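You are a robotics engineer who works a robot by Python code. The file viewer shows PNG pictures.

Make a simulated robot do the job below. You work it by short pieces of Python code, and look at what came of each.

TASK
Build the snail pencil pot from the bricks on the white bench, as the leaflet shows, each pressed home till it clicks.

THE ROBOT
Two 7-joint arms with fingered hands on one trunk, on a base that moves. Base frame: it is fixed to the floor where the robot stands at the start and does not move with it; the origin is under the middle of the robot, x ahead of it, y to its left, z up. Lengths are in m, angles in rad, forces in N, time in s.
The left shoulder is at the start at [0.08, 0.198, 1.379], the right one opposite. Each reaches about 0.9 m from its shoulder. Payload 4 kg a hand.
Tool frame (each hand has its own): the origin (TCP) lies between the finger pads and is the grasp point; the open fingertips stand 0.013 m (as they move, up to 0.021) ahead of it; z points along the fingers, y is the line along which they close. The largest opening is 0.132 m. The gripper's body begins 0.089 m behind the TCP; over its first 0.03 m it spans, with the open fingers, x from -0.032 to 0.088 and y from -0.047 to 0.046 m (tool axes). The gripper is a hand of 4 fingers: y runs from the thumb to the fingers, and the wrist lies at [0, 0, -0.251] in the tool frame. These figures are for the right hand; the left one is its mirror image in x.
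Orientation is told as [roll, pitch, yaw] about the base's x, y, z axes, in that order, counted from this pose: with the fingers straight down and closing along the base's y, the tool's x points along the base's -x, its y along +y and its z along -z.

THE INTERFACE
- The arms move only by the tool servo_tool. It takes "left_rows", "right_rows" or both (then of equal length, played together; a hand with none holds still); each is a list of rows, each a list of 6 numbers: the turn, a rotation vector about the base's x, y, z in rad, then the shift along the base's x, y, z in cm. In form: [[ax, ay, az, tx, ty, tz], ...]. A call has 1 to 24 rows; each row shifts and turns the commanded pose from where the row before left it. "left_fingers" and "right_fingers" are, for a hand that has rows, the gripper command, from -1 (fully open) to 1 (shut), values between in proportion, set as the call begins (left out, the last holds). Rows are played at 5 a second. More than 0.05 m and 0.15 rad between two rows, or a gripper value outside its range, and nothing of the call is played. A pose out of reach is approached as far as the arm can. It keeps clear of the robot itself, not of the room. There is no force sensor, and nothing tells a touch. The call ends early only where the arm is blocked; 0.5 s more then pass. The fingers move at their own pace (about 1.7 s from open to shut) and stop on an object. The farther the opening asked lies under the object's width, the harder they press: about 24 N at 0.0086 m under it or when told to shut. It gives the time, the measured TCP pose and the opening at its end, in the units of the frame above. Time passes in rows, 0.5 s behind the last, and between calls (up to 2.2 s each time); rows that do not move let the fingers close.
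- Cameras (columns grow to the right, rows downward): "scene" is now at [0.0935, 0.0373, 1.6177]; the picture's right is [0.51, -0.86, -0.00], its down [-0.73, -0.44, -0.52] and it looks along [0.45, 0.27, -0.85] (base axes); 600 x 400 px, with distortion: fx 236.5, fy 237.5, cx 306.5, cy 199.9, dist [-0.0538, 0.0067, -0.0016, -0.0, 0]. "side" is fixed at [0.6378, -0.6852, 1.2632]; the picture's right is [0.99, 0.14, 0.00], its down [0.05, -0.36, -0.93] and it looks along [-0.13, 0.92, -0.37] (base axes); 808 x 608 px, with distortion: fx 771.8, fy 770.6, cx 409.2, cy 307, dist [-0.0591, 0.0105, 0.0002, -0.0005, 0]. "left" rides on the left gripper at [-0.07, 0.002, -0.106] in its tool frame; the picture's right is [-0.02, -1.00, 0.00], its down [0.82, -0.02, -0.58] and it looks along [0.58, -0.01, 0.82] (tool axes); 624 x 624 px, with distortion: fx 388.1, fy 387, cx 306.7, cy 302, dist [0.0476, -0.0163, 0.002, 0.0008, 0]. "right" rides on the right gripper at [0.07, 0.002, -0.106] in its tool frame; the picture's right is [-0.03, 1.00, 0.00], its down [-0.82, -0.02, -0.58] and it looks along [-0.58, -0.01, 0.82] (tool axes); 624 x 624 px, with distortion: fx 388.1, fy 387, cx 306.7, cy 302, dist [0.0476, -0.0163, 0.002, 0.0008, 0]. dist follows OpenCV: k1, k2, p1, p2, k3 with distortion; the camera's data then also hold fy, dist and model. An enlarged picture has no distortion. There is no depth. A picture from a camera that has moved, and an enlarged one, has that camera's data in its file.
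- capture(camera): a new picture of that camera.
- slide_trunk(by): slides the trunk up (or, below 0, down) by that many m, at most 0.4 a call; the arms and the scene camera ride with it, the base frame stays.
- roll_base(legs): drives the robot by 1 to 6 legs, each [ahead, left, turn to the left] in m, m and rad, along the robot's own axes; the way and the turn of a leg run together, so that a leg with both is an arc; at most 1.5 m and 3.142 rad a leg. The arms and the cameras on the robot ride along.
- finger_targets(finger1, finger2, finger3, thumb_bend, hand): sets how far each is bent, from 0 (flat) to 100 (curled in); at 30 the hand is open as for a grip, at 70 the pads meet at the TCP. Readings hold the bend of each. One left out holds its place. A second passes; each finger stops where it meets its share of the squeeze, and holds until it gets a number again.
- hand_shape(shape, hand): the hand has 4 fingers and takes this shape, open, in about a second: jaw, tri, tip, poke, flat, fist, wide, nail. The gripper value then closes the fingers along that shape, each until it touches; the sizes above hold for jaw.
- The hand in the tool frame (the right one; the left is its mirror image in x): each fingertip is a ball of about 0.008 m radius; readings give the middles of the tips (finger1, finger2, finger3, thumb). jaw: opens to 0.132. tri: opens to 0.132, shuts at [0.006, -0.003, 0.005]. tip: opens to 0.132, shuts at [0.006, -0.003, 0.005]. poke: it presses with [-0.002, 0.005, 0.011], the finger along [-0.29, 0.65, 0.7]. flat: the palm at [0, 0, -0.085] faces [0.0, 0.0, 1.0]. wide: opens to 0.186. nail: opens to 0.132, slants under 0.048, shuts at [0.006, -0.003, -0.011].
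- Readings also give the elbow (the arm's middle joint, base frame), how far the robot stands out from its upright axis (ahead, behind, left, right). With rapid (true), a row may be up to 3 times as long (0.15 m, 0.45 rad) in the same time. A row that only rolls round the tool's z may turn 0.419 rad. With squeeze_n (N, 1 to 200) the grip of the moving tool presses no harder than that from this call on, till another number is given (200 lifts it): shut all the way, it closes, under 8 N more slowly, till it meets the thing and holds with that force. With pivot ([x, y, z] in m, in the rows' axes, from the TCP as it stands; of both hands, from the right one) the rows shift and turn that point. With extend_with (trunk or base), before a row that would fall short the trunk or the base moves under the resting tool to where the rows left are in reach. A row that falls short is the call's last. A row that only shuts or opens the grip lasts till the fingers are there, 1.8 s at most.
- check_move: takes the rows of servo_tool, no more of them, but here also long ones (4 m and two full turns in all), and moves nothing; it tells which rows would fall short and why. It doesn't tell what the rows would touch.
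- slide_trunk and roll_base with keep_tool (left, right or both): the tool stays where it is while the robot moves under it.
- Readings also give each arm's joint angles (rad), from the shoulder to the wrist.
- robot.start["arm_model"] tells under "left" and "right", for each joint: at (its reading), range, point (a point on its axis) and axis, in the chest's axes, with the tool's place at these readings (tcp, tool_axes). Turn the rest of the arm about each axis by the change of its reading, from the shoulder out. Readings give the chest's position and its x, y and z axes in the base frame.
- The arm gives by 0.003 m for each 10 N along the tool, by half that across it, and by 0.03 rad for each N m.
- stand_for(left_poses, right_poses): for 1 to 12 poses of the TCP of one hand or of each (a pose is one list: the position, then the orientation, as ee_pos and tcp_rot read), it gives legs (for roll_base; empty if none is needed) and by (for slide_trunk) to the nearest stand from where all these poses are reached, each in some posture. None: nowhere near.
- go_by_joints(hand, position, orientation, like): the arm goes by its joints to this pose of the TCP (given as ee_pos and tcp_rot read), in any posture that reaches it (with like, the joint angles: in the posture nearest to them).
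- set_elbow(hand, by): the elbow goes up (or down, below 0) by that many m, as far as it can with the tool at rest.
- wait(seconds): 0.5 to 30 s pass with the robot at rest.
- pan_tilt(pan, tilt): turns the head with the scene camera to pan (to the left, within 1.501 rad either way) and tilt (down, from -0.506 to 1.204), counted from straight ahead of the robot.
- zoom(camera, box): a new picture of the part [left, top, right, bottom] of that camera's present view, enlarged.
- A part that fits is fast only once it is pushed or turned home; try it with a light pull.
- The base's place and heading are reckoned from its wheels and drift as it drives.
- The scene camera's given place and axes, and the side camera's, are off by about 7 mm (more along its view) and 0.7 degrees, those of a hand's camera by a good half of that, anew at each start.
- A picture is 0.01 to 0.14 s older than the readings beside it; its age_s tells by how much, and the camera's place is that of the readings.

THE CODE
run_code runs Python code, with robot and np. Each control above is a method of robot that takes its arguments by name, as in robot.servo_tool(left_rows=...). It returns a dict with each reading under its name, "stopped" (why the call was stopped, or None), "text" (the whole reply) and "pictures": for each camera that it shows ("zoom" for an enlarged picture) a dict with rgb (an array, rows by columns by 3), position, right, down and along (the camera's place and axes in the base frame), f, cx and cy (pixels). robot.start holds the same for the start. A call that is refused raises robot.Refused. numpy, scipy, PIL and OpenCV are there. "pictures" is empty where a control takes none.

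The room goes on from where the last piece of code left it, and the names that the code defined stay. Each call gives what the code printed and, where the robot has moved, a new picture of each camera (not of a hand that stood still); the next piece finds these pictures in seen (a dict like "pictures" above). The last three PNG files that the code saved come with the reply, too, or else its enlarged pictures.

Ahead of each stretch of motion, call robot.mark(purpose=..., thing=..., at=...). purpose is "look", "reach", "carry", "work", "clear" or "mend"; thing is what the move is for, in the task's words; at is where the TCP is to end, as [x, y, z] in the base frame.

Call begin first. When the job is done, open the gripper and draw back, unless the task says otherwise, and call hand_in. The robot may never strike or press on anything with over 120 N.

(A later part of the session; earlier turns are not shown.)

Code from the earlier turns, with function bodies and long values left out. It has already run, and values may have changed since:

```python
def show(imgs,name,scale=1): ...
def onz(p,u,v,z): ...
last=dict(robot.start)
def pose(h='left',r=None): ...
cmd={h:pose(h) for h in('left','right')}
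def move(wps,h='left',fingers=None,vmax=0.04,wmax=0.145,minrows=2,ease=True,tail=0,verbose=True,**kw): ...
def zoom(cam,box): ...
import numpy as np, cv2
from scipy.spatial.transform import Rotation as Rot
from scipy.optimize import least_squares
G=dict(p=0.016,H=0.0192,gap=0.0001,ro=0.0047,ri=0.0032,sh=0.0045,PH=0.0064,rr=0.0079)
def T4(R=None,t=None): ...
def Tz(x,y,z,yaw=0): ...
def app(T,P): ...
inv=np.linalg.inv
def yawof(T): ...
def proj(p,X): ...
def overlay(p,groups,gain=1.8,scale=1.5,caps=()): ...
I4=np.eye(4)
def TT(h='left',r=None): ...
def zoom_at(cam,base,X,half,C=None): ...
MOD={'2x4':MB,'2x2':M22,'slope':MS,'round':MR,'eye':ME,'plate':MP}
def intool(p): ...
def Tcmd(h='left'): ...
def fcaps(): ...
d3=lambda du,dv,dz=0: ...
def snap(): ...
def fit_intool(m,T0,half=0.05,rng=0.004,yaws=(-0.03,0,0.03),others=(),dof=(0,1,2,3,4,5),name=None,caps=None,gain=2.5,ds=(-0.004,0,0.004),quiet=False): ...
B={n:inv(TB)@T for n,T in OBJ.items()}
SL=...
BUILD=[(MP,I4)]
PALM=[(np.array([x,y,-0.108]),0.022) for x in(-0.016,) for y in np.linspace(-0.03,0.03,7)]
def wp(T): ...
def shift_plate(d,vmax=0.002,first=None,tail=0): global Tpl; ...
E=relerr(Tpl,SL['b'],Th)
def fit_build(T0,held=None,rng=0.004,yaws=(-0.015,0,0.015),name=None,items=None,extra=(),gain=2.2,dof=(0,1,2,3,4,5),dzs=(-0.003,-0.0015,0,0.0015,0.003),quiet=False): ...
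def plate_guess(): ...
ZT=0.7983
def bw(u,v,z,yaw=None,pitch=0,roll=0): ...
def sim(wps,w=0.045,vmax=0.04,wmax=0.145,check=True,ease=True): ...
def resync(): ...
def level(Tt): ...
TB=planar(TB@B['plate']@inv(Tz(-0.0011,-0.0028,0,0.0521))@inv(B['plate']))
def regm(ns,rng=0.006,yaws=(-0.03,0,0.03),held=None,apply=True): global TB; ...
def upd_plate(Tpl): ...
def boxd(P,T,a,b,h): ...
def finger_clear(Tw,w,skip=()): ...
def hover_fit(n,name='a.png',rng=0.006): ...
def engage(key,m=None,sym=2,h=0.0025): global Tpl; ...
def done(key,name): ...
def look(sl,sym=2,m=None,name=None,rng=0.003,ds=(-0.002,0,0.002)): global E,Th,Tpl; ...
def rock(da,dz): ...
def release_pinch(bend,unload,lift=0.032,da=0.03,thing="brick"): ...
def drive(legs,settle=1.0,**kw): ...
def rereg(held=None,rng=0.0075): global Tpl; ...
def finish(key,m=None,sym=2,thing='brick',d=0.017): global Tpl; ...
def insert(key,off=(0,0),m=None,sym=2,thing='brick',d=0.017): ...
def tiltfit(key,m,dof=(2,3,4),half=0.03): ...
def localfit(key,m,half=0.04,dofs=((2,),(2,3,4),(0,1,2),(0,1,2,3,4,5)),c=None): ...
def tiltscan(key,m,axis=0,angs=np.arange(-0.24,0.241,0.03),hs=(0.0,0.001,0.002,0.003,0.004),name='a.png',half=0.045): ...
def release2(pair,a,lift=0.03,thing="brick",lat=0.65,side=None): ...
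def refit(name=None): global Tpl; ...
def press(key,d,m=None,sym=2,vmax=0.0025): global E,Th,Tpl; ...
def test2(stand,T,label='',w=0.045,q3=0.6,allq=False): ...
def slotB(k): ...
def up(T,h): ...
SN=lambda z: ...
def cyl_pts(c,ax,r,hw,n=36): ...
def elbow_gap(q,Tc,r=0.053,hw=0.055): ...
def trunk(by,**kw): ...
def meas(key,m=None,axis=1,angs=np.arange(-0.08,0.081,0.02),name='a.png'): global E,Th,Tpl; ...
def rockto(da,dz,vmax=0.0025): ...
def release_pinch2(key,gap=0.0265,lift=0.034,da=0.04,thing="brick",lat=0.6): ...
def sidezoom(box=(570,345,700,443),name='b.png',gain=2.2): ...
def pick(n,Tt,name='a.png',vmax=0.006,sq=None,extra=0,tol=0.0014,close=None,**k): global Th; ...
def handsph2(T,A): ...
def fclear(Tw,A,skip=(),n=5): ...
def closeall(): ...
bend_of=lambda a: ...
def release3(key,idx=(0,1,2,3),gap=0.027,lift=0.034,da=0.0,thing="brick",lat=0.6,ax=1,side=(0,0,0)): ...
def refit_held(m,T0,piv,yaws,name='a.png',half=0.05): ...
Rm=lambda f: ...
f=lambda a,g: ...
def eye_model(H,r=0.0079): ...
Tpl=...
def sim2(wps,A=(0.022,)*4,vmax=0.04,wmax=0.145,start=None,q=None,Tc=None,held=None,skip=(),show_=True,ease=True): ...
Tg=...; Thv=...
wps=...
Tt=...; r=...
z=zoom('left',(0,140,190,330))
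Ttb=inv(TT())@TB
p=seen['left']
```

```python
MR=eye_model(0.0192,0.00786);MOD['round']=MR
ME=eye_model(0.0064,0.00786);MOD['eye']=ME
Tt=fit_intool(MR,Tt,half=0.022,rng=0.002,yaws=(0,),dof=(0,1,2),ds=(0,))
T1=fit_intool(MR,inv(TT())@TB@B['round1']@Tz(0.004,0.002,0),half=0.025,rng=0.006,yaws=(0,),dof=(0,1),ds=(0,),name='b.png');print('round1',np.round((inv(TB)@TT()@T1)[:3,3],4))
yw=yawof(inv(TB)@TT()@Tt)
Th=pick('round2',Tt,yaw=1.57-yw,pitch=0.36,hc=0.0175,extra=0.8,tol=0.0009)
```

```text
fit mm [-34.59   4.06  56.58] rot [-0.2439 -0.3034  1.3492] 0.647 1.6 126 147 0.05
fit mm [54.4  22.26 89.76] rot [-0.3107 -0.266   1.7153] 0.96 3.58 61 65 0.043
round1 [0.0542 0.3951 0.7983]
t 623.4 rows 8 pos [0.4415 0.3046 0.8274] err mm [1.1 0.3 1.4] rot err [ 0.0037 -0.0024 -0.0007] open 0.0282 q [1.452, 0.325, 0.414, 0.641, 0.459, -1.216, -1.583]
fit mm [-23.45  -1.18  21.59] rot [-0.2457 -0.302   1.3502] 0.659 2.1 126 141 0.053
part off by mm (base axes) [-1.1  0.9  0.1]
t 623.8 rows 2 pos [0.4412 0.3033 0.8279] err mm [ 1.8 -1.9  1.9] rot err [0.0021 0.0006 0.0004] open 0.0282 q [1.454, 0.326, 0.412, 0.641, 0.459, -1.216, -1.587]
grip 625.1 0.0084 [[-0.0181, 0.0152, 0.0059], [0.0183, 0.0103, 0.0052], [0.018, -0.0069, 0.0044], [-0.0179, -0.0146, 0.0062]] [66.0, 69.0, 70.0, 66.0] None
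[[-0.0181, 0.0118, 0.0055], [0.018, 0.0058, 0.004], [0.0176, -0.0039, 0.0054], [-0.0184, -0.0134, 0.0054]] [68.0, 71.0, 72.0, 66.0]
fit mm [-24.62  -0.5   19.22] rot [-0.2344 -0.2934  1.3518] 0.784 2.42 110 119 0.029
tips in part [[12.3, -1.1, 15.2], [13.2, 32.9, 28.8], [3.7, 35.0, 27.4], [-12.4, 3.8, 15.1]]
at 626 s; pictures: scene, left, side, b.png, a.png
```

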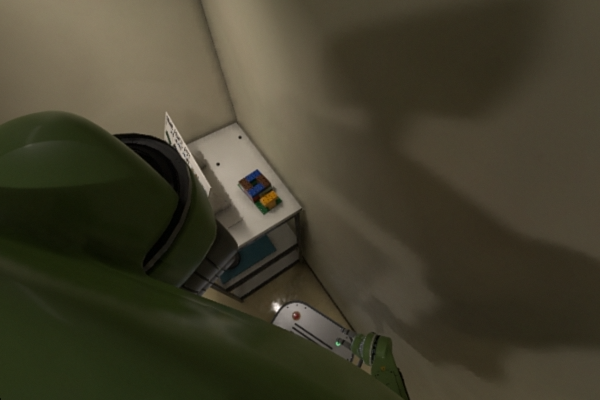

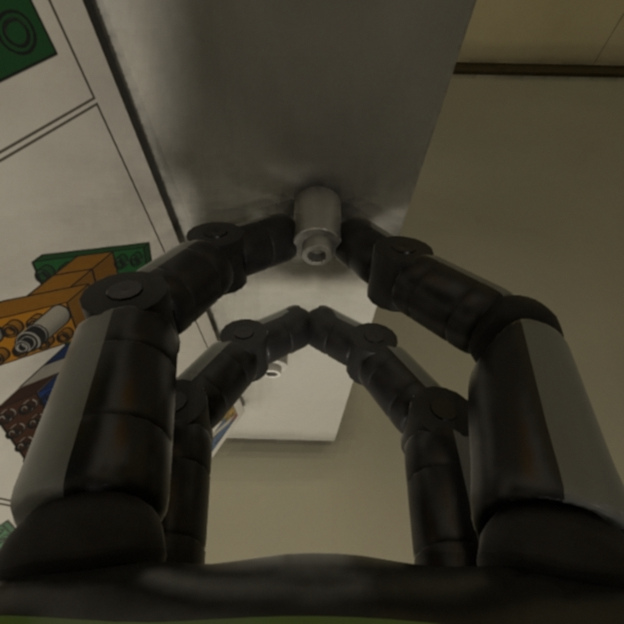

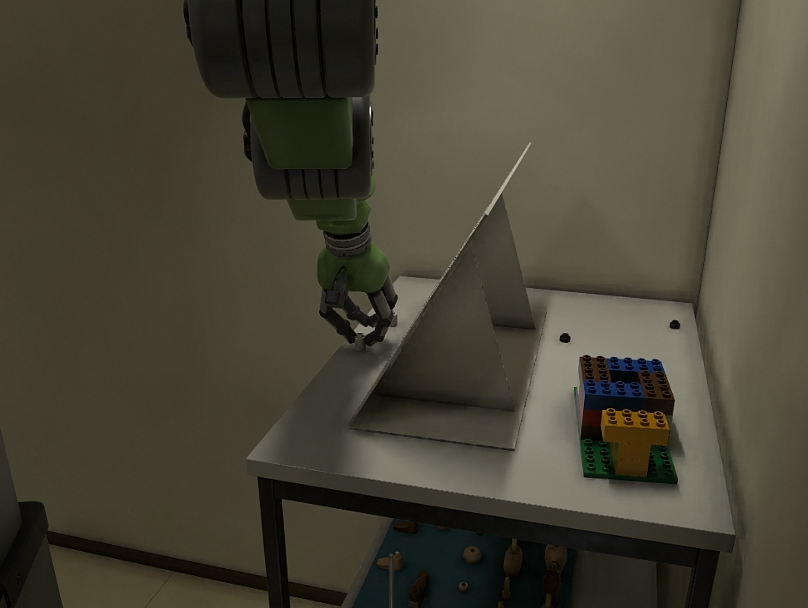

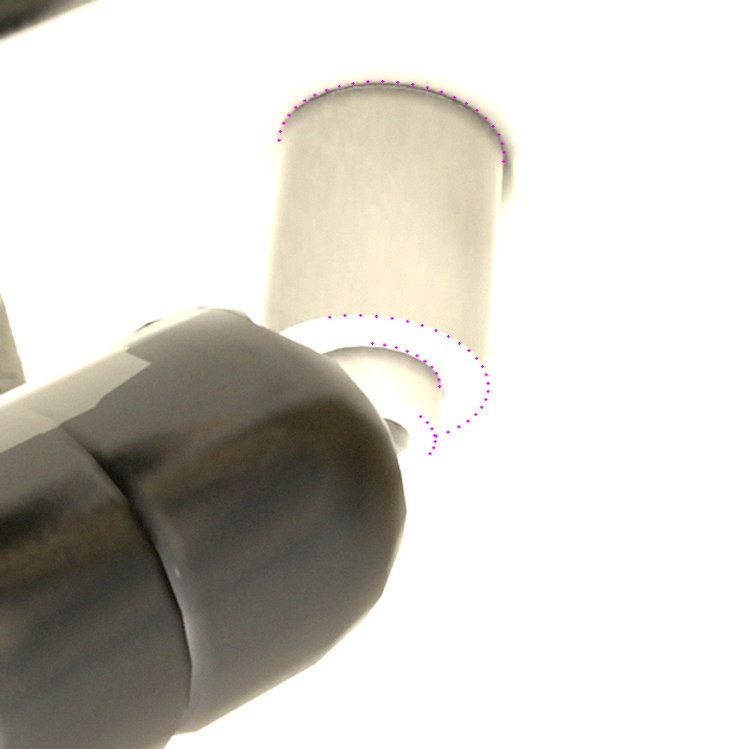

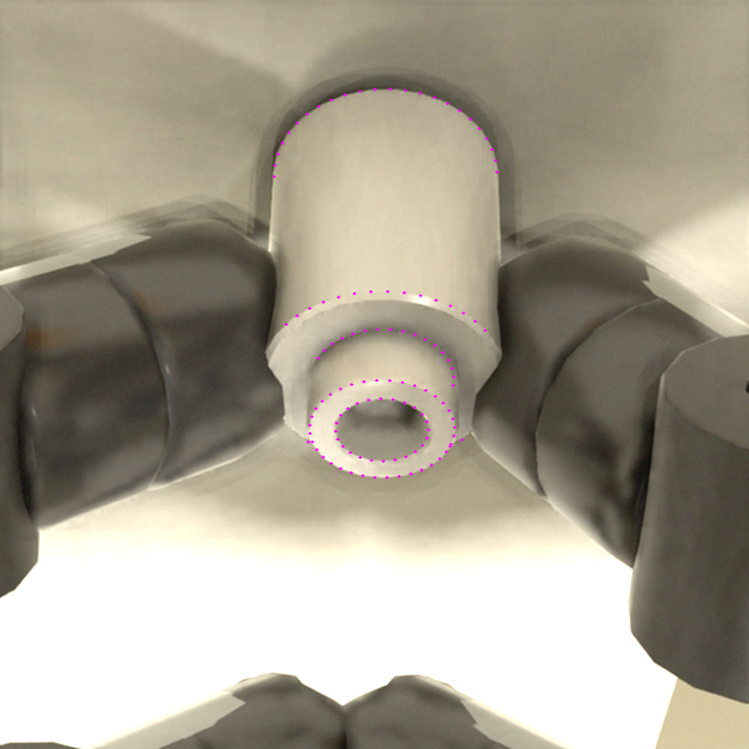

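```python
from scipy.ndimage import map_coordinates,gaussian_filter
def round_fit(m,T0,half=0.018,name=None,dof=(0,1,2,3,4),r=None,zs=None,use=(0,1,2,3,5,6),wins=(0.7,0.5,0.35,0.3),caps=None,cam=None,gain=2.5,others=(),prior=0.0):
    """edge fit of a round part (circles and the two side outlines), in the tool frame"""
    H=m['H'];r=r or 0.00786;sh=G['sh'];ro=G['ro'];ri=G['ri']
    z=cam or intool(zoom_at('left',intool(seen['left']),app(T0,[0,0,H*0.6]),half))
    caps=fcaps() if caps is None else caps
    img=gaussian_filter(np.log(z['rgb'].astype(float)+8),(1.2,1.2,0));C=np.array(z['position']);T=T0.copy()
    def pts(T):
        c=app(inv(T),C);a0=np.arctan2(c[1],c[0]);out=[]
        def ring(rr,zz,k,a1,a2,n):
            for a in np.linspace(a0+a1,a0+a2,n):out.append((rr*np.cos(a),rr*np.sin(a),zz,-np.sin(a),np.cos(a),0,k))
        ring(ro,H+sh,0,-np.pi,np.pi*0.97,60);ring(ri,H+sh,1,-np.pi,np.pi*0.95,40);ring(ro,H,2,-1.3,1.3,20);ring(r,H,3,-np.pi,np.pi*0.97,80);ring(r,0,5,-1.35,1.35,40)
        b=np.arccos(r/np.hypot(c[0],c[1]))
        for sg in(-1,1):
            for zz in np.linspace(0.0006,H-0.0006,max(6,int(H/0.0006))):out.append((r*np.cos(a0+sg*b),r*np.sin(a0+sg*b),zz,0,0,1,6))
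        o=np.array(out);P=o[:,:3];K=o[:,6].astype(int);keep=np.isin(K,use)
        # far part of the top rim hidden by the stud
        for i in np.where(K==3)[0]:
            s=np.linspace(0,sh/(c[2]-H),8)[1:,None];Q=P[i]+s*(c-P[i])
            if (np.hypot(Q[:,0],Q[:,1])<ro+0.0004).any():keep[i]=False
        W=app(T,P);d=C-W;d/=np.linalg.norm(d,axis=1)[:,None]
        for cc,rr in caps:
            t=((cc-W)*d).sum(1);e=np.linalg.norm(W+np.maximum(t,0)[:,None]*d-cc,axis=1);keep&=e>rr
        return P[keep],o[keep,3:6],K[keep]
    for win in wins:
        P,D,K=pts(T);q=proj(z,app(T,P));q2=proj(z,app(T,P+1e-4*D));t=q2-q;t/=np.linalg.norm(t,axis=1)[:,None];n=np.c_[-t[:,1],t[:,0]]
        k=z['f']/np.linalg.norm(T[:3,3]-C)/1000;s=np.arange(-win*k,win*k+0.01,0.25)
        X=q[:,None,:]+s[None,:,None]*n[:,None,:]
        g=np.zeros(X.shape[:2])
        for ch in range(3):
            a=map_coordinates(img[:,:,ch],[X[...,1]+0.5*n[:,None,1],X[...,0]+0.5*n[:,None,0]],order=1,mode='nearest')-map_coordinates(img[:,:,ch],[X[...,1]-0.5*n[:,None,1],X[...,0]-0.5*n[:,None,0]],order=1,mode='nearest');g+=a*a
        g=np.sqrt(g/3)*np.exp(-0.5*(s/(win*k))**2)[None];j=g.argmax(1);gm=g.max(1);ok=(gm>0.008)&(j>0)&(j<len(s)-1)
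        tgt=q+s[j][:,None]*n
        def mk(x):
            y=np.zeros(6);y[list(dof)]=x;return T@Tz(0,0,H/2)@T4(Rot.from_rotvec(y[3:]).as_matrix(),y[:3]/1000)@Tz(0,0,-H/2)
        def res(x):
            Tn=mk(x);e=(((proj(z,app(Tn,P))-tgt)*n).sum(1)/k)[ok]
            return np.r_[e,prior*np.cross(Tn[:3,2],T0[:3,2])]
        o=least_squares(res,np.zeros(len(dof)),loss='soft_l1',f_scale=0.05,x_scale=[1 if i<3 else 0.05 for i in dof]);T=mk(o.x)
    e=o.fun[:-3];sg=np.sign(((q-proj(z,app(T,np.c_[P[:,0]*0,P[:,1]*0,P[:,2]])))*n).sum(1))[ok]
    print('round fit',np.round(T[:3,3]*1000,2),'axis',np.round(T[:3,2],3),'n',ok.sum(),'med',round(np.median(abs(e)),3),'out-bias um',{int(kk):int(-1000*np.median((e*sg)[K[ok]==kk])) for kk in np.unique(K[ok])})
    if name:
        im=np.clip(255*(z['rgb']/255.*gain)**0.8,0,255).astype(np.uint8).copy()
        import cv2
        im=cv2.resize(im,None,fx=1.4,fy=1.4)
        for u_,v_ in proj(z,app(T,P)):cv2.circle(im,(int(round((u_+0.5)*1.4-0.5)),int(round((v_+0.5)*1.4-0.5))),1,(255,0,255),-1)
        show(im,name)
    return T
for use in ((0,1,2,3,5,6),(0,1,2,3,6),(0,1,2),(0,1,5,6)):
    T=round_fit(MR,Th,use=use,name='a.png' if len(use)==6 else None)
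    print('   tips',np.round(app(inv(T),np.array(last['left_fingertips']))[[0,3]].mean(0)*1000,1),'bottom z',round((TT()@T)[2,3],4))
```

```text
round fit [-24.69  -0.5   19.03] axis [ 0.339  0.003 -0.941] n 205 med 0.025 out-bias um {0: 0, 1: -22, 2: 15, 3: -6, 5: -8, 6: 53}
   tips [-0.   1.5 15. ] bottom z 0.7992
round fit [-25.18  -0.47  18.53] axis [ 0.351  0.002 -0.936] n 164 med 0.022 out-bias um {0: 18, 1: -9, 2: 27, 3: -25, 6: 2}
   tips [ 0.   1.9 14.7] bottom z 0.7995
round fit [-25.29  -0.35  18.33] axis [ 0.351 -0.003 -0.936] n 120 med 0.022 out-bias um {0: 6, 1: -10, 2: -20}
   tips [ 0.   2.1 14.5] bottom z 0.7996
round fit [-24.71  -0.5   18.95] axis [ 0.338  0.002 -0.941] n 160 med 0.024 out-bias um {0: -6, 1: -23, 5: -7, 6: 54}
   tips [-0.   1.6 14.9] bottom z 0.7992
at 626 s; pictures: a.png
```

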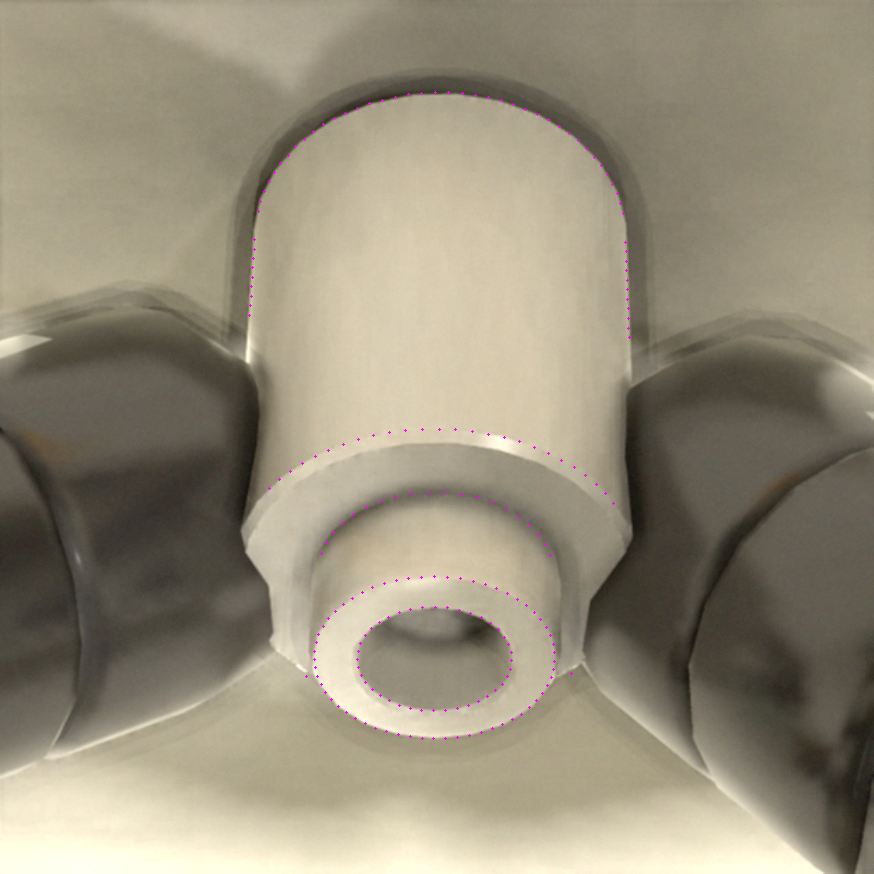

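```python
Th=round_fit(MR,Th)
B['round1']=Tz(0.0542,0.3951,ZT)
def canon(Th):
    """same round part, its x axis turned to the tool's x"""
    z=Th[:3,2];x=np.array([1.,0,0])-z*z[0];x/=np.linalg.norm(x);return T4(np.c_[x,np.cross(z,x),z],Th[:3,3])
def place_round(key,Th,h,yaw,off=(0,0)):
    P=app(B['plate'],SL[key][:3,3]+[off[0],off[1],h]);return TB@Tz(*P,yaw)@inv(canon(Th))
Th=canon(Th)
Tp=place_round('s2',Th,0.014,0.908);pb=(inv(TB)@Tp)[:3,3];print(pb,yawof(inv(TB)@Tp))
fclear(place_round('s2',Th,0.0,0.908),[0.0185,0.005,0.005,0.0185])
p,R=cmd['left']
wps=[(p+d3(-0.001,-0.004,0.03),None),bw(0.033,0.098,0.86,1.57,0.08),bw(0.085,0.026,0.856,1.55,0.0),bw(0.2,0.027,0.852,1.53,0.0),bw(0.26,0.034,0.852,1.53,0.0),bw(0.305,0.036,0.858,1.48,0.0),bw(0.365,0.04,0.902,1.25,0.1),(Tp[:3,3]+d3(-0.008,-0.008,0.008),Tp[:3,:3]),wp(Tp)]
sim2(wps,A=(0.013,0.005,0.005,0.013),held=Th)
```

```text
round fit [-24.71  -0.5   18.99] axis [ 0.339  0.003 -0.941] n 202 med 0.026 out-bias um {0: -9, 1: -24, 2: 36, 3: -10, 5: -10, 6: 51}
[0.4399 0.0919 0.9032] 0.908
hand clearance mm {'head': 2.2, 'neck': 21.4, 'wall': 23.9, 'j': 27.4, 'l': 34.3}
0 [0.033 0.315 0.836] q [ 1.45  0.31  0.44  0.66 -1.25 -1.57] e0 arm w/l 254 94 hand w/l 419 26 round1 48 part gap 90 z 0.809 
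1 [0.033 0.309 0.856] q [ 1.46  0.24  0.53  0.72 -1.35 -1.53] e0 arm w/l 254 99 hand w/l 420 37 round1 61 part gap 96 z 0.830 
2 [0.033 0.27  0.857] q [ 1.48  0.09  0.63  0.82 -1.48 -1.49] e0 arm w/l 254 106 hand w/l 420 38 round1 96 part gap 136 z 0.831 
3 [0.033 0.231 0.858] q [ 1.5  -0.04  0.71  0.9  -1.59 -1.46] e0 arm w/l 252 110 hand w/l 420 38 round1 134 part gap 176 z 0.833 
4 [0.033 0.191 0.858] q [ 1.52 -0.16  0.78  0.98 -1.69 -1.43] e0 arm w/l 244 116 hand w/l 420 39 round1 172 part gap 217 z 0.835 
5 [0.033 0.152 0.859] q [ 1.54 -0.27  0.84  1.05 -1.78 -1.41] e0 arm w/l 236 124 hand w/l 420 40 round1 210 part gap 257 z 0.837 
6 [0.033 0.113 0.86 ] q [ 1.57 -0.38  0.89  1.12 -1.86 -1.4 ] e0 arm w/l 228 132 hand w/l 420 41 round1 249 part gap 298 z 0.838 
7 [0.047 0.078 0.859] q [ 1.56 -0.5   0.93  1.19 -1.91 -1.37] e0 arm w/l 222 129 hand w/l 406 33 l 256 part gap 312 z 0.839 
8 [0.07  0.047 0.857] q [ 1.52 -0.62  0.96  1.27 -1.94 -1.33] e0 arm w/l 218 114 hand w/l 383 27 l 239 part gap 294 z 0.838 
9 [0.099 0.026 0.856] q [ 1.45 -0.71  0.98  1.33 -1.95 -1.26] e0 arm w/l 222 96 hand w/l 355 38 l 218 part gap 269 z 0.837 
10 [0.138 0.026 0.854] q [ 1.3  -0.74  0.99  1.34 -1.93 -1.13] e0 arm w/l 236 66 hand w/l 316 24 l 182 part gap 232 z 0.835 
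11 [0.177 0.027 0.853] q [ 1.16 -0.76  1.    1.34 -1.92 -1.  ] e0 arm w/l 253 39 hand w/l 277 18 l 148 part gap 194 z 0.834 
12 [0.216 0.029 0.852] q [ 1.01 -0.75  1.01  1.31 -1.91 -0.86] e0 arm w/l 239 22 hand w/l 238 21 head 111 part gap 157 z 0.833 
13 [0.255 0.033 0.852] q [ 0.88 -0.71  1.02  1.26 -1.91 -0.72] e0 arm w/l 200 21 hand w/l 199 23 head 73 part gap 120 z 0.833 
14 [0.294 0.036 0.857] q [ 0.75 -0.67  1.04  1.21 -1.93 -0.63] e0 arm w/l 161 42 hand w/l 160 43 head 42 part gap 89 z 0.838 
15 [0.328 0.038 0.875] q [ 0.65 -0.66  1.07  1.23 -1.95 -0.61] e0 arm w/l 130 76 hand w/l 126 71 head 23 part gap 72 z 0.855 
16 [0.359 0.04  0.898] q [ 0.56 -0.66  1.1   1.26 -1.97 -0.63] e0 arm w/l 103 111 hand w/l 95 97 head 20 part gap 52 z 0.877 
17 [0.383 0.052 0.905] q [ 0.52 -0.62  1.06  1.28 -1.89 -0.75] e0 arm w/l 90 124 hand w/l 72 112 head 26 part gap 34 z 0.882 
18 [0.406 0.067 0.908] q [ 0.5  -0.58  1.02  1.3  -1.79 -0.89] e0 arm w/l 83 129 hand w/l 53 121 head 23 part gap 23 z 0.883 
19 [0.422 0.077 0.91 ] q [ 0.49 -0.55  0.98  1.31 -1.72 -1.  ] e0 arm w/l 78 131 hand w/l 40 128 head 23 part gap 18 z 0.884 
20 [0.432 0.084 0.911] q [ 0.48 -0.53  0.96  1.31 -1.67 -1.07] e0 arm w/l 76 132 hand w/l 32 131 head 24 part gap 18 z 0.885 
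21 [0.438 0.09  0.906] q [ 0.48 -0.5   0.94  1.28 -1.65 -1.07] e0 arm w/l 70 131 hand w/l 26 134 head 18 part gap 12 z 0.879 
22 [0.44  0.092 0.903] q [ 0.48 -0.48  0.94  1.26 -1.64 -1.07] e0 arm w/l 68 131 hand w/l 24 135 head 16 part gap 10 z 0.877
at 626 s; pictures: 1644_zoom.png
```

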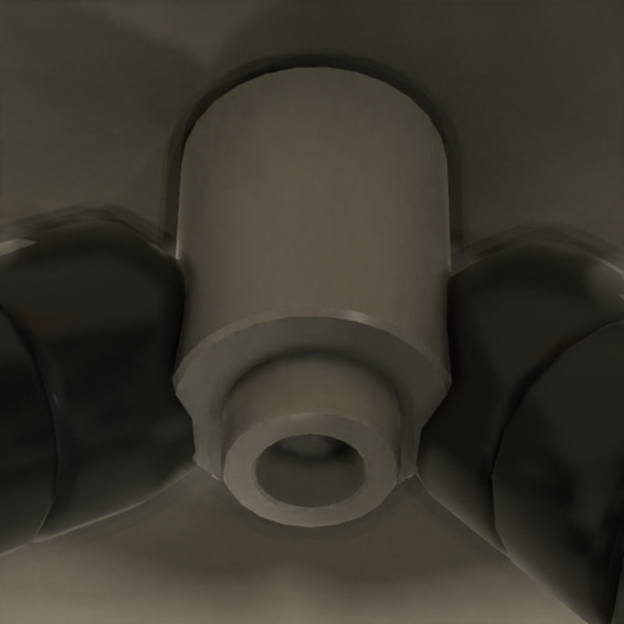

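```python
wps=[(p+d3(-0.001,-0.004,0.03),None),bw(0.033,0.098,0.858,1.57,0.08),bw(0.085,0.026,0.853,1.55,0.0),bw(0.2,0.029,0.849,1.53,0.0),bw(0.26,0.036,0.849,1.53,0.0),bw(0.305,0.04,0.857,1.48,0.0),bw(0.365,0.045,0.902,1.25,0.1),(Tp[:3,3]+d3(-0.008,-0.008,0.007),Tp[:3,:3]),wp(Tp)]
def look_r(key,m,name=None,rng=0.003,name2=None):
    global Tpl,Th,E
    snap();Tpl=fit_build(Tpl,held=(m,Th),rng=rng)
    Th=canon(round_fit(m,Th,name=name2))
    Eh=inv(Tpl)@Th;e=Eh[:3,3]-SL[key][:3,3];E=T4(np.eye(3),e)
    print('held vs slot (plate axes): mm',np.round(e*1000,2),'axis',np.round(Eh[:3,2],3),'plate in bench',np.round((inv(TB)@TT()@Tpl)[:3,3],4),'tips',np.round(app(inv(Th),np.array(last['left_fingertips']))[[0,3]]*1000,1).tolist())
    if name:show(overlay(intool(seen['left']),[(BUILD,Tpl),([(m,I4)],Th)],gain=2.2,scale=1.6,caps=fcaps()+PALM),name)
robot.mark(purpose="carry",thing="white round brick",at=[float(x) for x in Tp[:3,3]-[0,0,0.014]])
if sim(wps,w=0.012):
    r=move(wps,tail=1)
    if not r['stopped']:
        Tpl=plate_guess();look_r('s2',MR,name='a.png',rng=0.005,name2='b.png')
```

```text
rows 23 min clearance mm [wall,left wall,leaflet] arm [ 68. 343.  18.] @ [22  0 13] hand [ 20. 280.  16.] @ [22  0 11] ik 0.0 q end [ 0.48 -0.48  0.93  1.26  0.49 -1.64 -1.07]
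t 632.0 rows 24 pos [0.8119 0.0258 0.9039] err mm [ 1.9 -0.4  0.7] rot err [0.0012 0.0011 0.001 ] open 0.0067 q [0.482, -0.496, 0.96, 1.255, 0.492, -1.642, -1.072]
build fit: moved mm [-0.49  0.19  0.13] rot [-0.0002 -0.0042 -0.0009] 2.12 4 2787 2916 0.11   <<< POOR
round fit [-24.31  -1.09  19.48] axis [ 0.33   0.018 -0.944] n 205 med 0.025 out-bias um {0: -7, 1: -20, 2: -1, 3: 4, 5: -7, 6: 40}
held vs slot (plate axes): mm [ 0.3   1.69 13.84] axis [0.023 0.005 1.   ] plate in bench [0.3947 0.1638 0.7984] tips [[1.2, -12.6, 15.5], [1.9, 12.2, 15.3]]
at 632 s; pictures: scene, left, side, b.png, a.png
```

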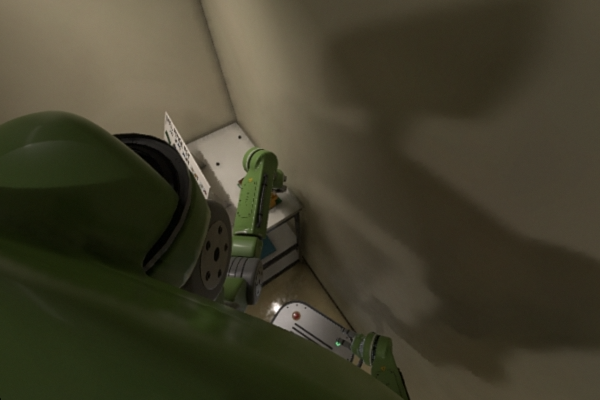

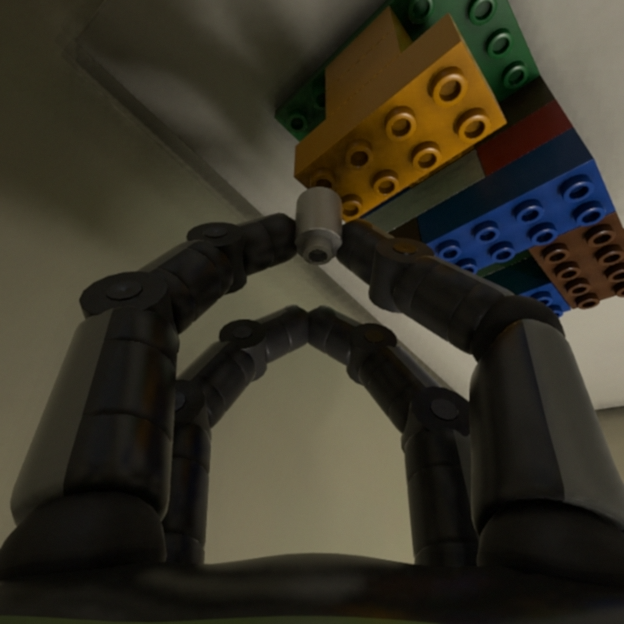

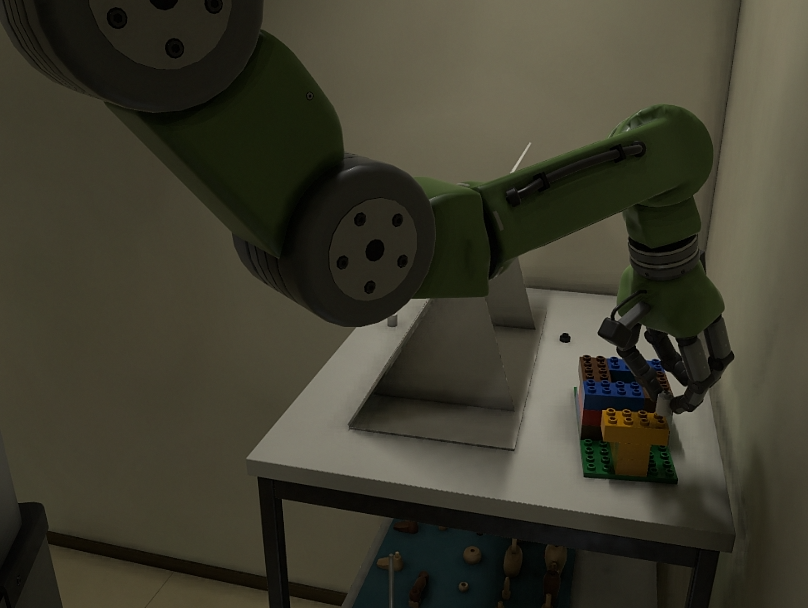

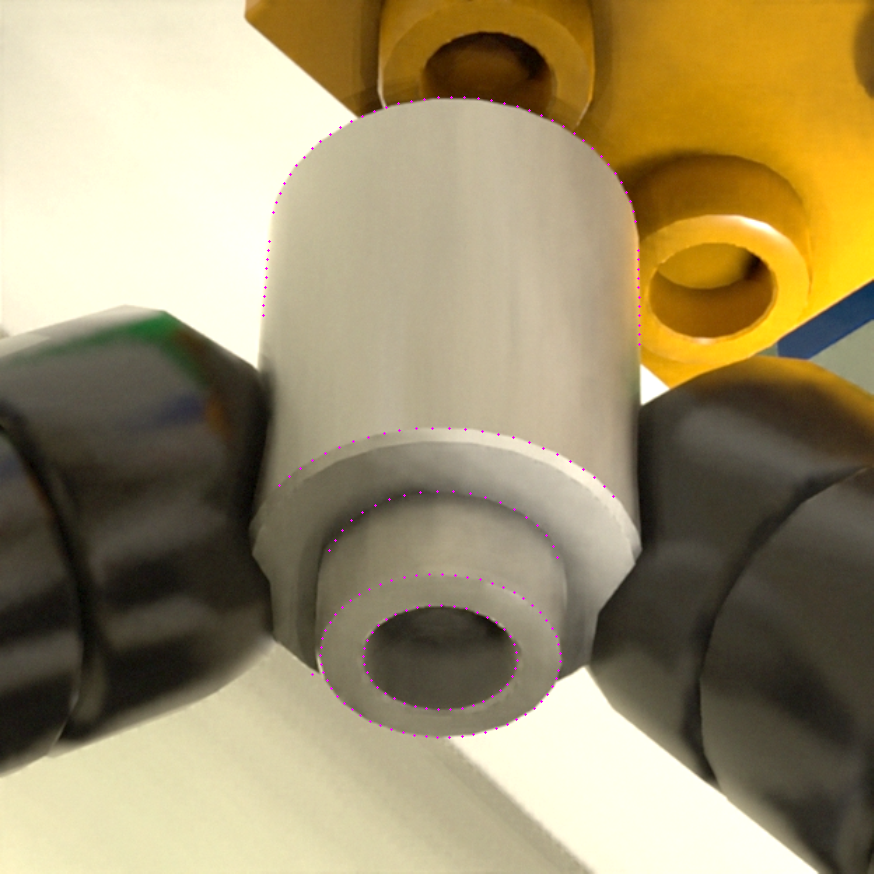

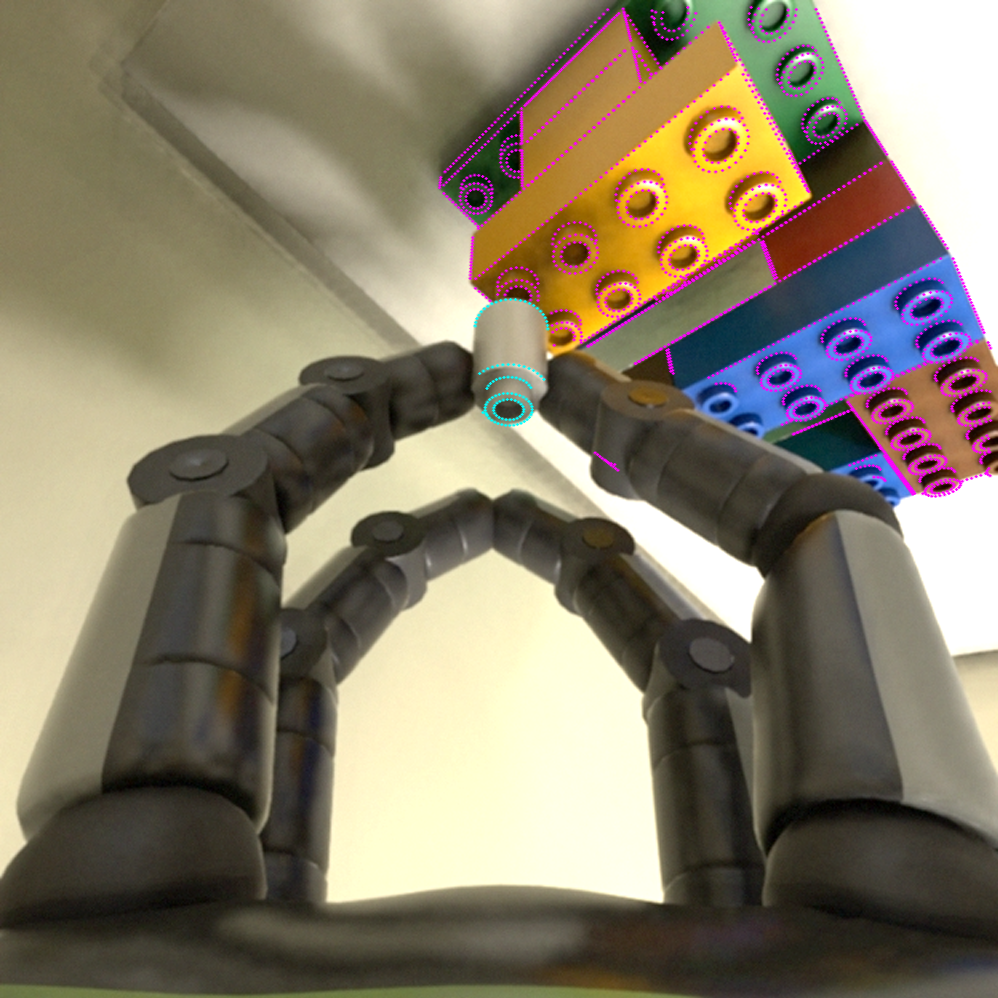

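```python
def step_r(key,h,m,rot=0.7,vmax=0.003,name=None,name2=None,measure=True):
    global Tpl
    Eh=inv(Tpl)@Th;ax=Tpl[:3,:3]@np.cross(Eh[:3,2],[0,0,1])*rot
    Rr=Rot.from_rotvec(ax).as_matrix();goal=app(Tpl,SL[key][:3,3]+[0,0,h]);D=T4(Rr,goal-Rr@Th[:3,3])
    T0=Tcmd();T1=T0@D;mid=T1[:3,3].copy();mid[2]=T0[2,3]+0.3*(T1[2,3]-T0[2,3])
    r=move([(mid,T1[:3,:3]),wp(T1)],vmax=vmax,wmax=0.012,ease=False,tail=1)
    Tpl=inv(D)@Tpl
    if measure:look_r(key,m,name=name,name2=name2)
upd_plate(Tpl)
step_r('s2',0.0062,MR,name2='a.png')
sidezoom((635,385,690,435),gain=2.2)
```

```text
plate at [0.3947 0.1638] -1.4484 z 0.7984
t 633.5 rows 5 pos [0.809  0.026  0.8977] err mm [ 0.7 -0.9  2.2] rot err [0.0021 0.0052 0.0032] open 0.0064 q [0.499, -0.485, 0.948, 1.239, 0.504, -1.63, -1.093]
build fit: moved mm [ 0.61  0.48 -0.62] rot [-0.0003 -0.0011 -0.0003] 1.98 4 2602 2789 0.11   <<< POOR
round fit [-24.89  -0.9   19.68] axis [ 0.343  0.014 -0.939] n 205 med 0.029 out-bias um {0: -10, 1: -10, 2: -106, 3: 22, 5: -6, 6: 24}
held vs slot (plate axes): mm [-0.06 -0.67  6.36] axis [-0.005  0.008  1.   ] plate in bench [0.3936 0.1625 0.7996] tips [[1.5, -12.5, 15.8], [1.6, 12.8, 15.5]]
at 633 s; pictures: scene, left, side, a.png, b.png
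```

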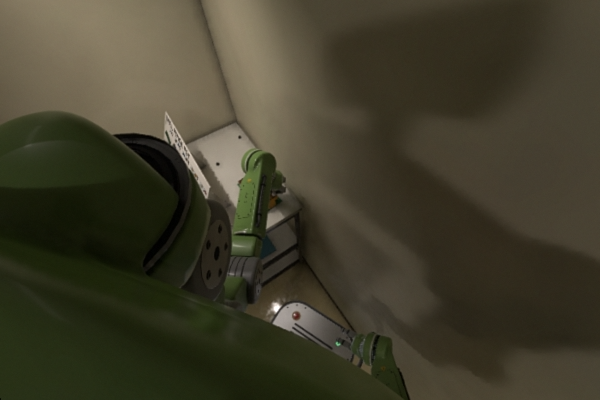

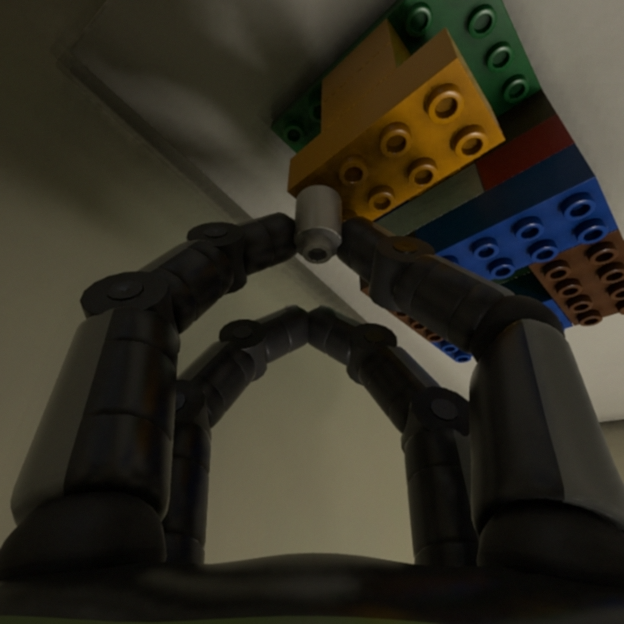

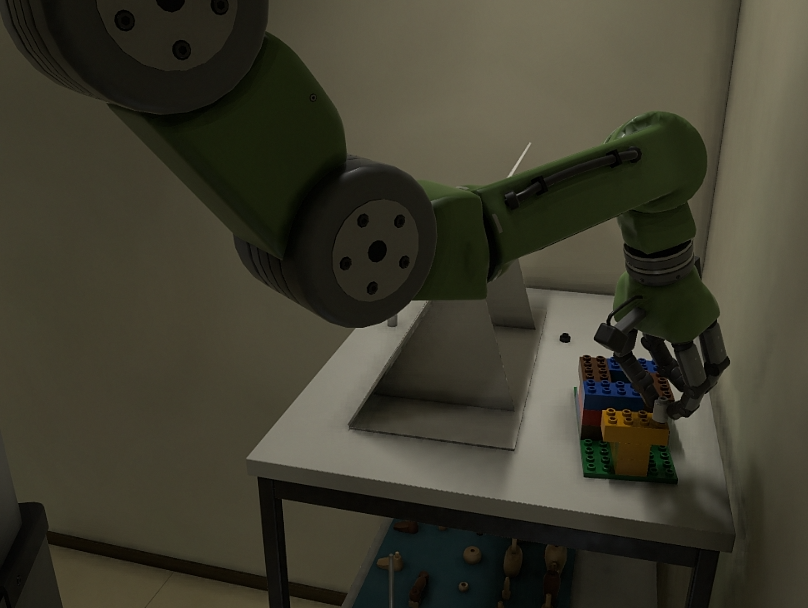

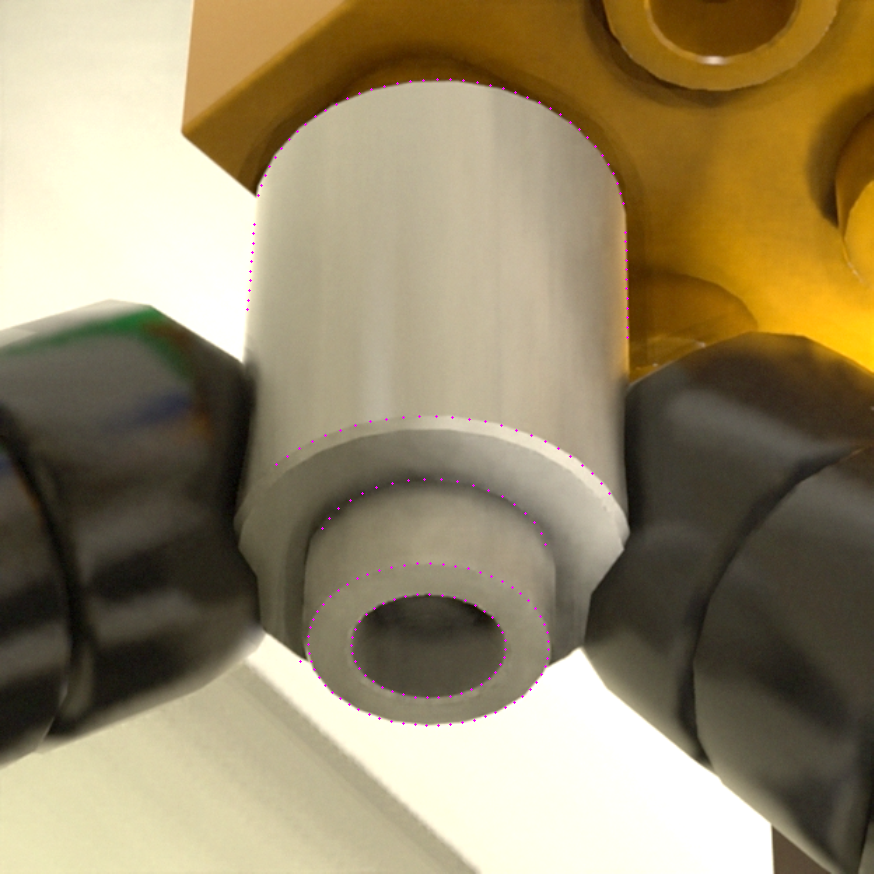

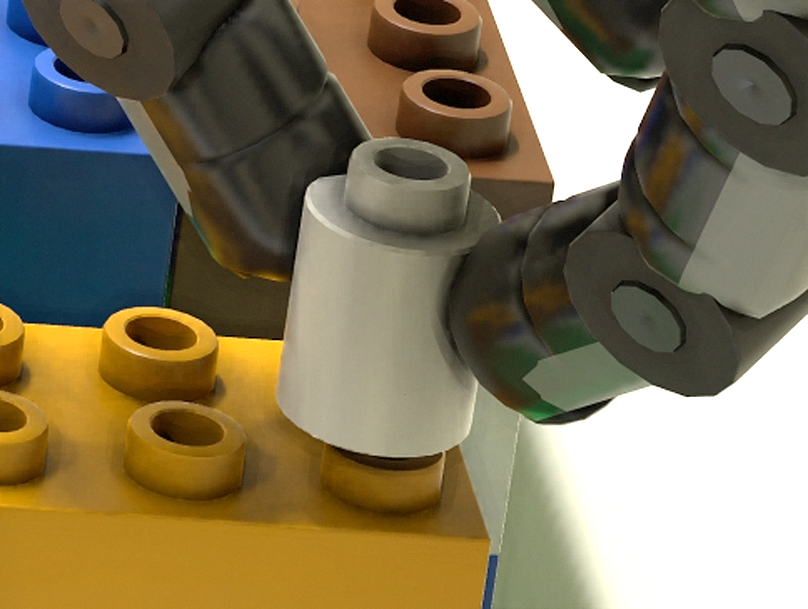

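```python
robot.mark(purpose="work",thing="white round brick",at=[float(x) for x in cmd['left'][0]-[0,0,E[2,3]]])
e=E[:3,3].copy()
shift_plate([-e[0],-e[1],0.0026-e[2]],first=[-e[0],-e[1],-0.0003],vmax=0.0012,tail=1)
Tpl=Tpl@Tz(0,0,-0.0007);look_r('s2',MR,name2='a.png')
sidezoom((635,385,690,435),gain=2.2)
```

```text
t 635.0 rows 5 pos [0.8105 0.0258 0.8929] err mm [ 1.6 -1.   1.2] rot err [0.0007 0.0039 0.0026] open 0.0064 q [0.496, -0.48, 0.939, 1.232, 0.499, -1.62, -1.094]
build fit: moved mm [-0.19 -0.35  0.2 ] rot [-0.0002 -0.0008 -0.0001] 1.73 4 2539 2749 0.099   <<< POOR
round fit [-24.79  -0.84  19.56] axis [ 0.338  0.012 -0.941] n 203 med 0.025 out-bias um {0: -7, 1: -9, 2: -26, 3: 17, 5: -8, 6: 6}
held vs slot (plate axes): mm [0.22 0.42 3.17] axis [-0.001  0.002  1.   ] plate in bench [0.3943 0.1626 0.7979] tips [[1.5, -12.5, 15.7], [1.6, 12.8, 15.3]]
at 635 s; pictures: scene, left, side, a.png, b.png
```

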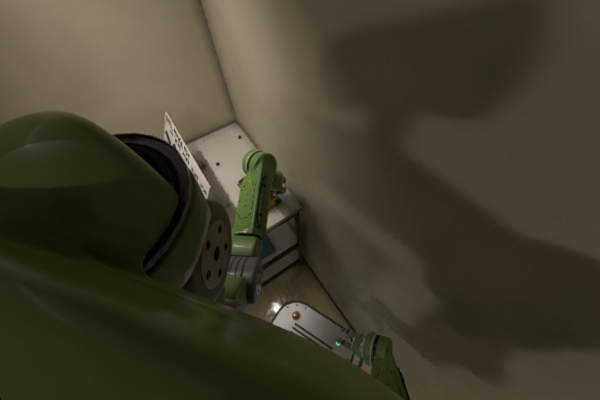

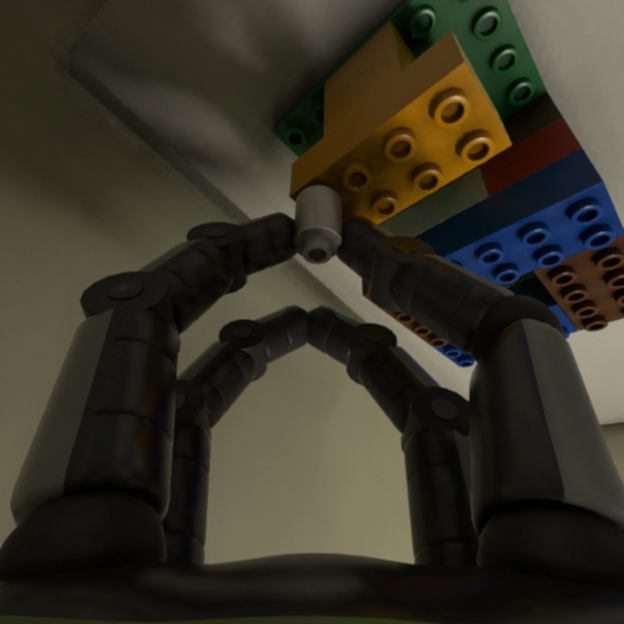

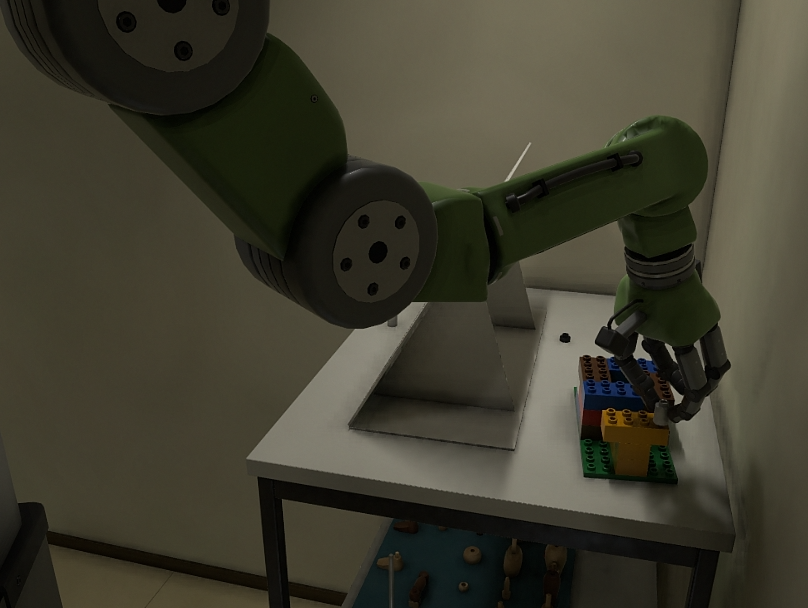

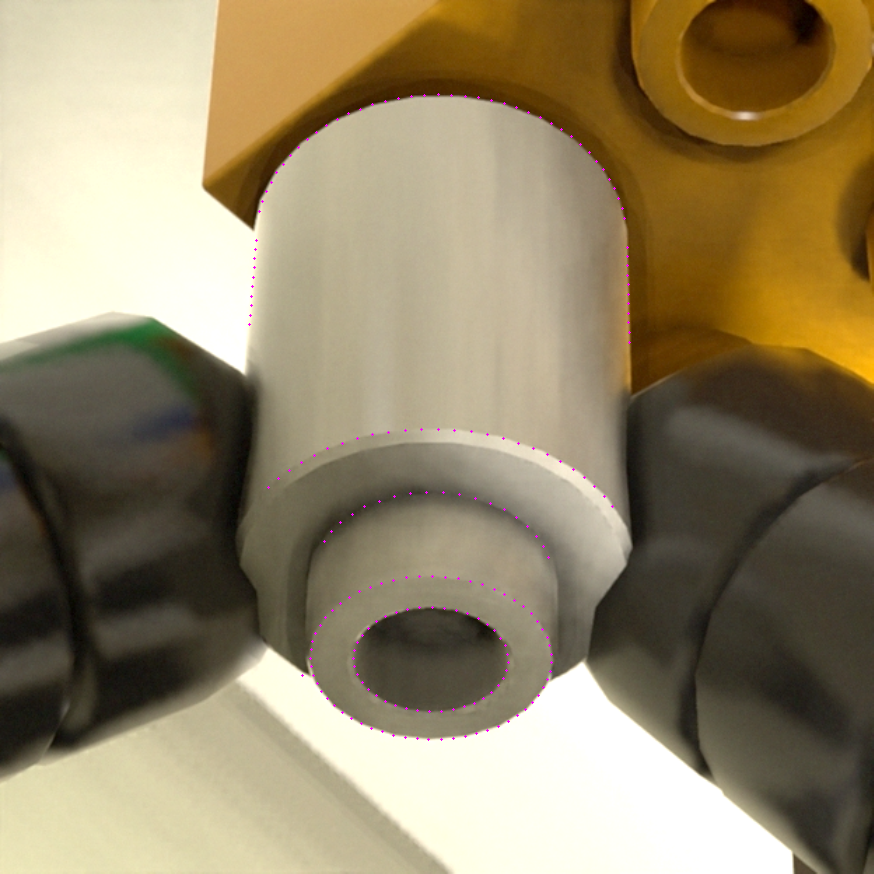

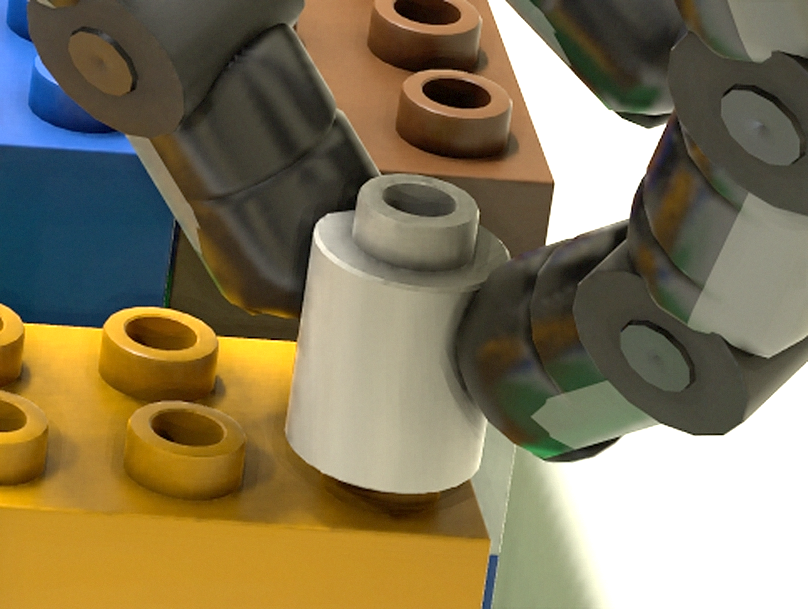

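```python
shift_plate([0,0,-0.0058],vmax=0.0015,tail=1)
Tpl=plate_guess();look_r('s2',MR,name2='a.png')
sidezoom((600,385,690,455),gain=2.2)
```

```text
t 636.5 rows 5 pos [0.8115 0.0265 0.8924] err mm [ 2.6 -0.3  6.5] rot err [ 0.0029 -0.001  -0.0011] open 0.0067 q [0.496, -0.475, 0.934, 1.227, 0.496, -1.609, -1.098]
build fit: moved mm [0.43 0.53 0.78] rot [-0.002  -0.0068 -0.0001] 1.9 4 2436 2623 0.099   <<< POOR
round fit [-24.51  -0.82  18.01] axis [ 0.304  0.03  -0.952] n 197 med 0.028 out-bias um {0: -9, 1: -12, 2: 47, 3: 15, 5: -5, 6: 5}
held vs slot (plate axes): mm [0.32 0.47 2.91] axis [ 0.039 -0.014  0.999] plate in bench [0.3952 0.1635 0.7991] tips [[2.2, -12.2, 14.2], [1.8, 10.8, 14.9]]
at 636 s; pictures: scene, side, a.png, b.png
```

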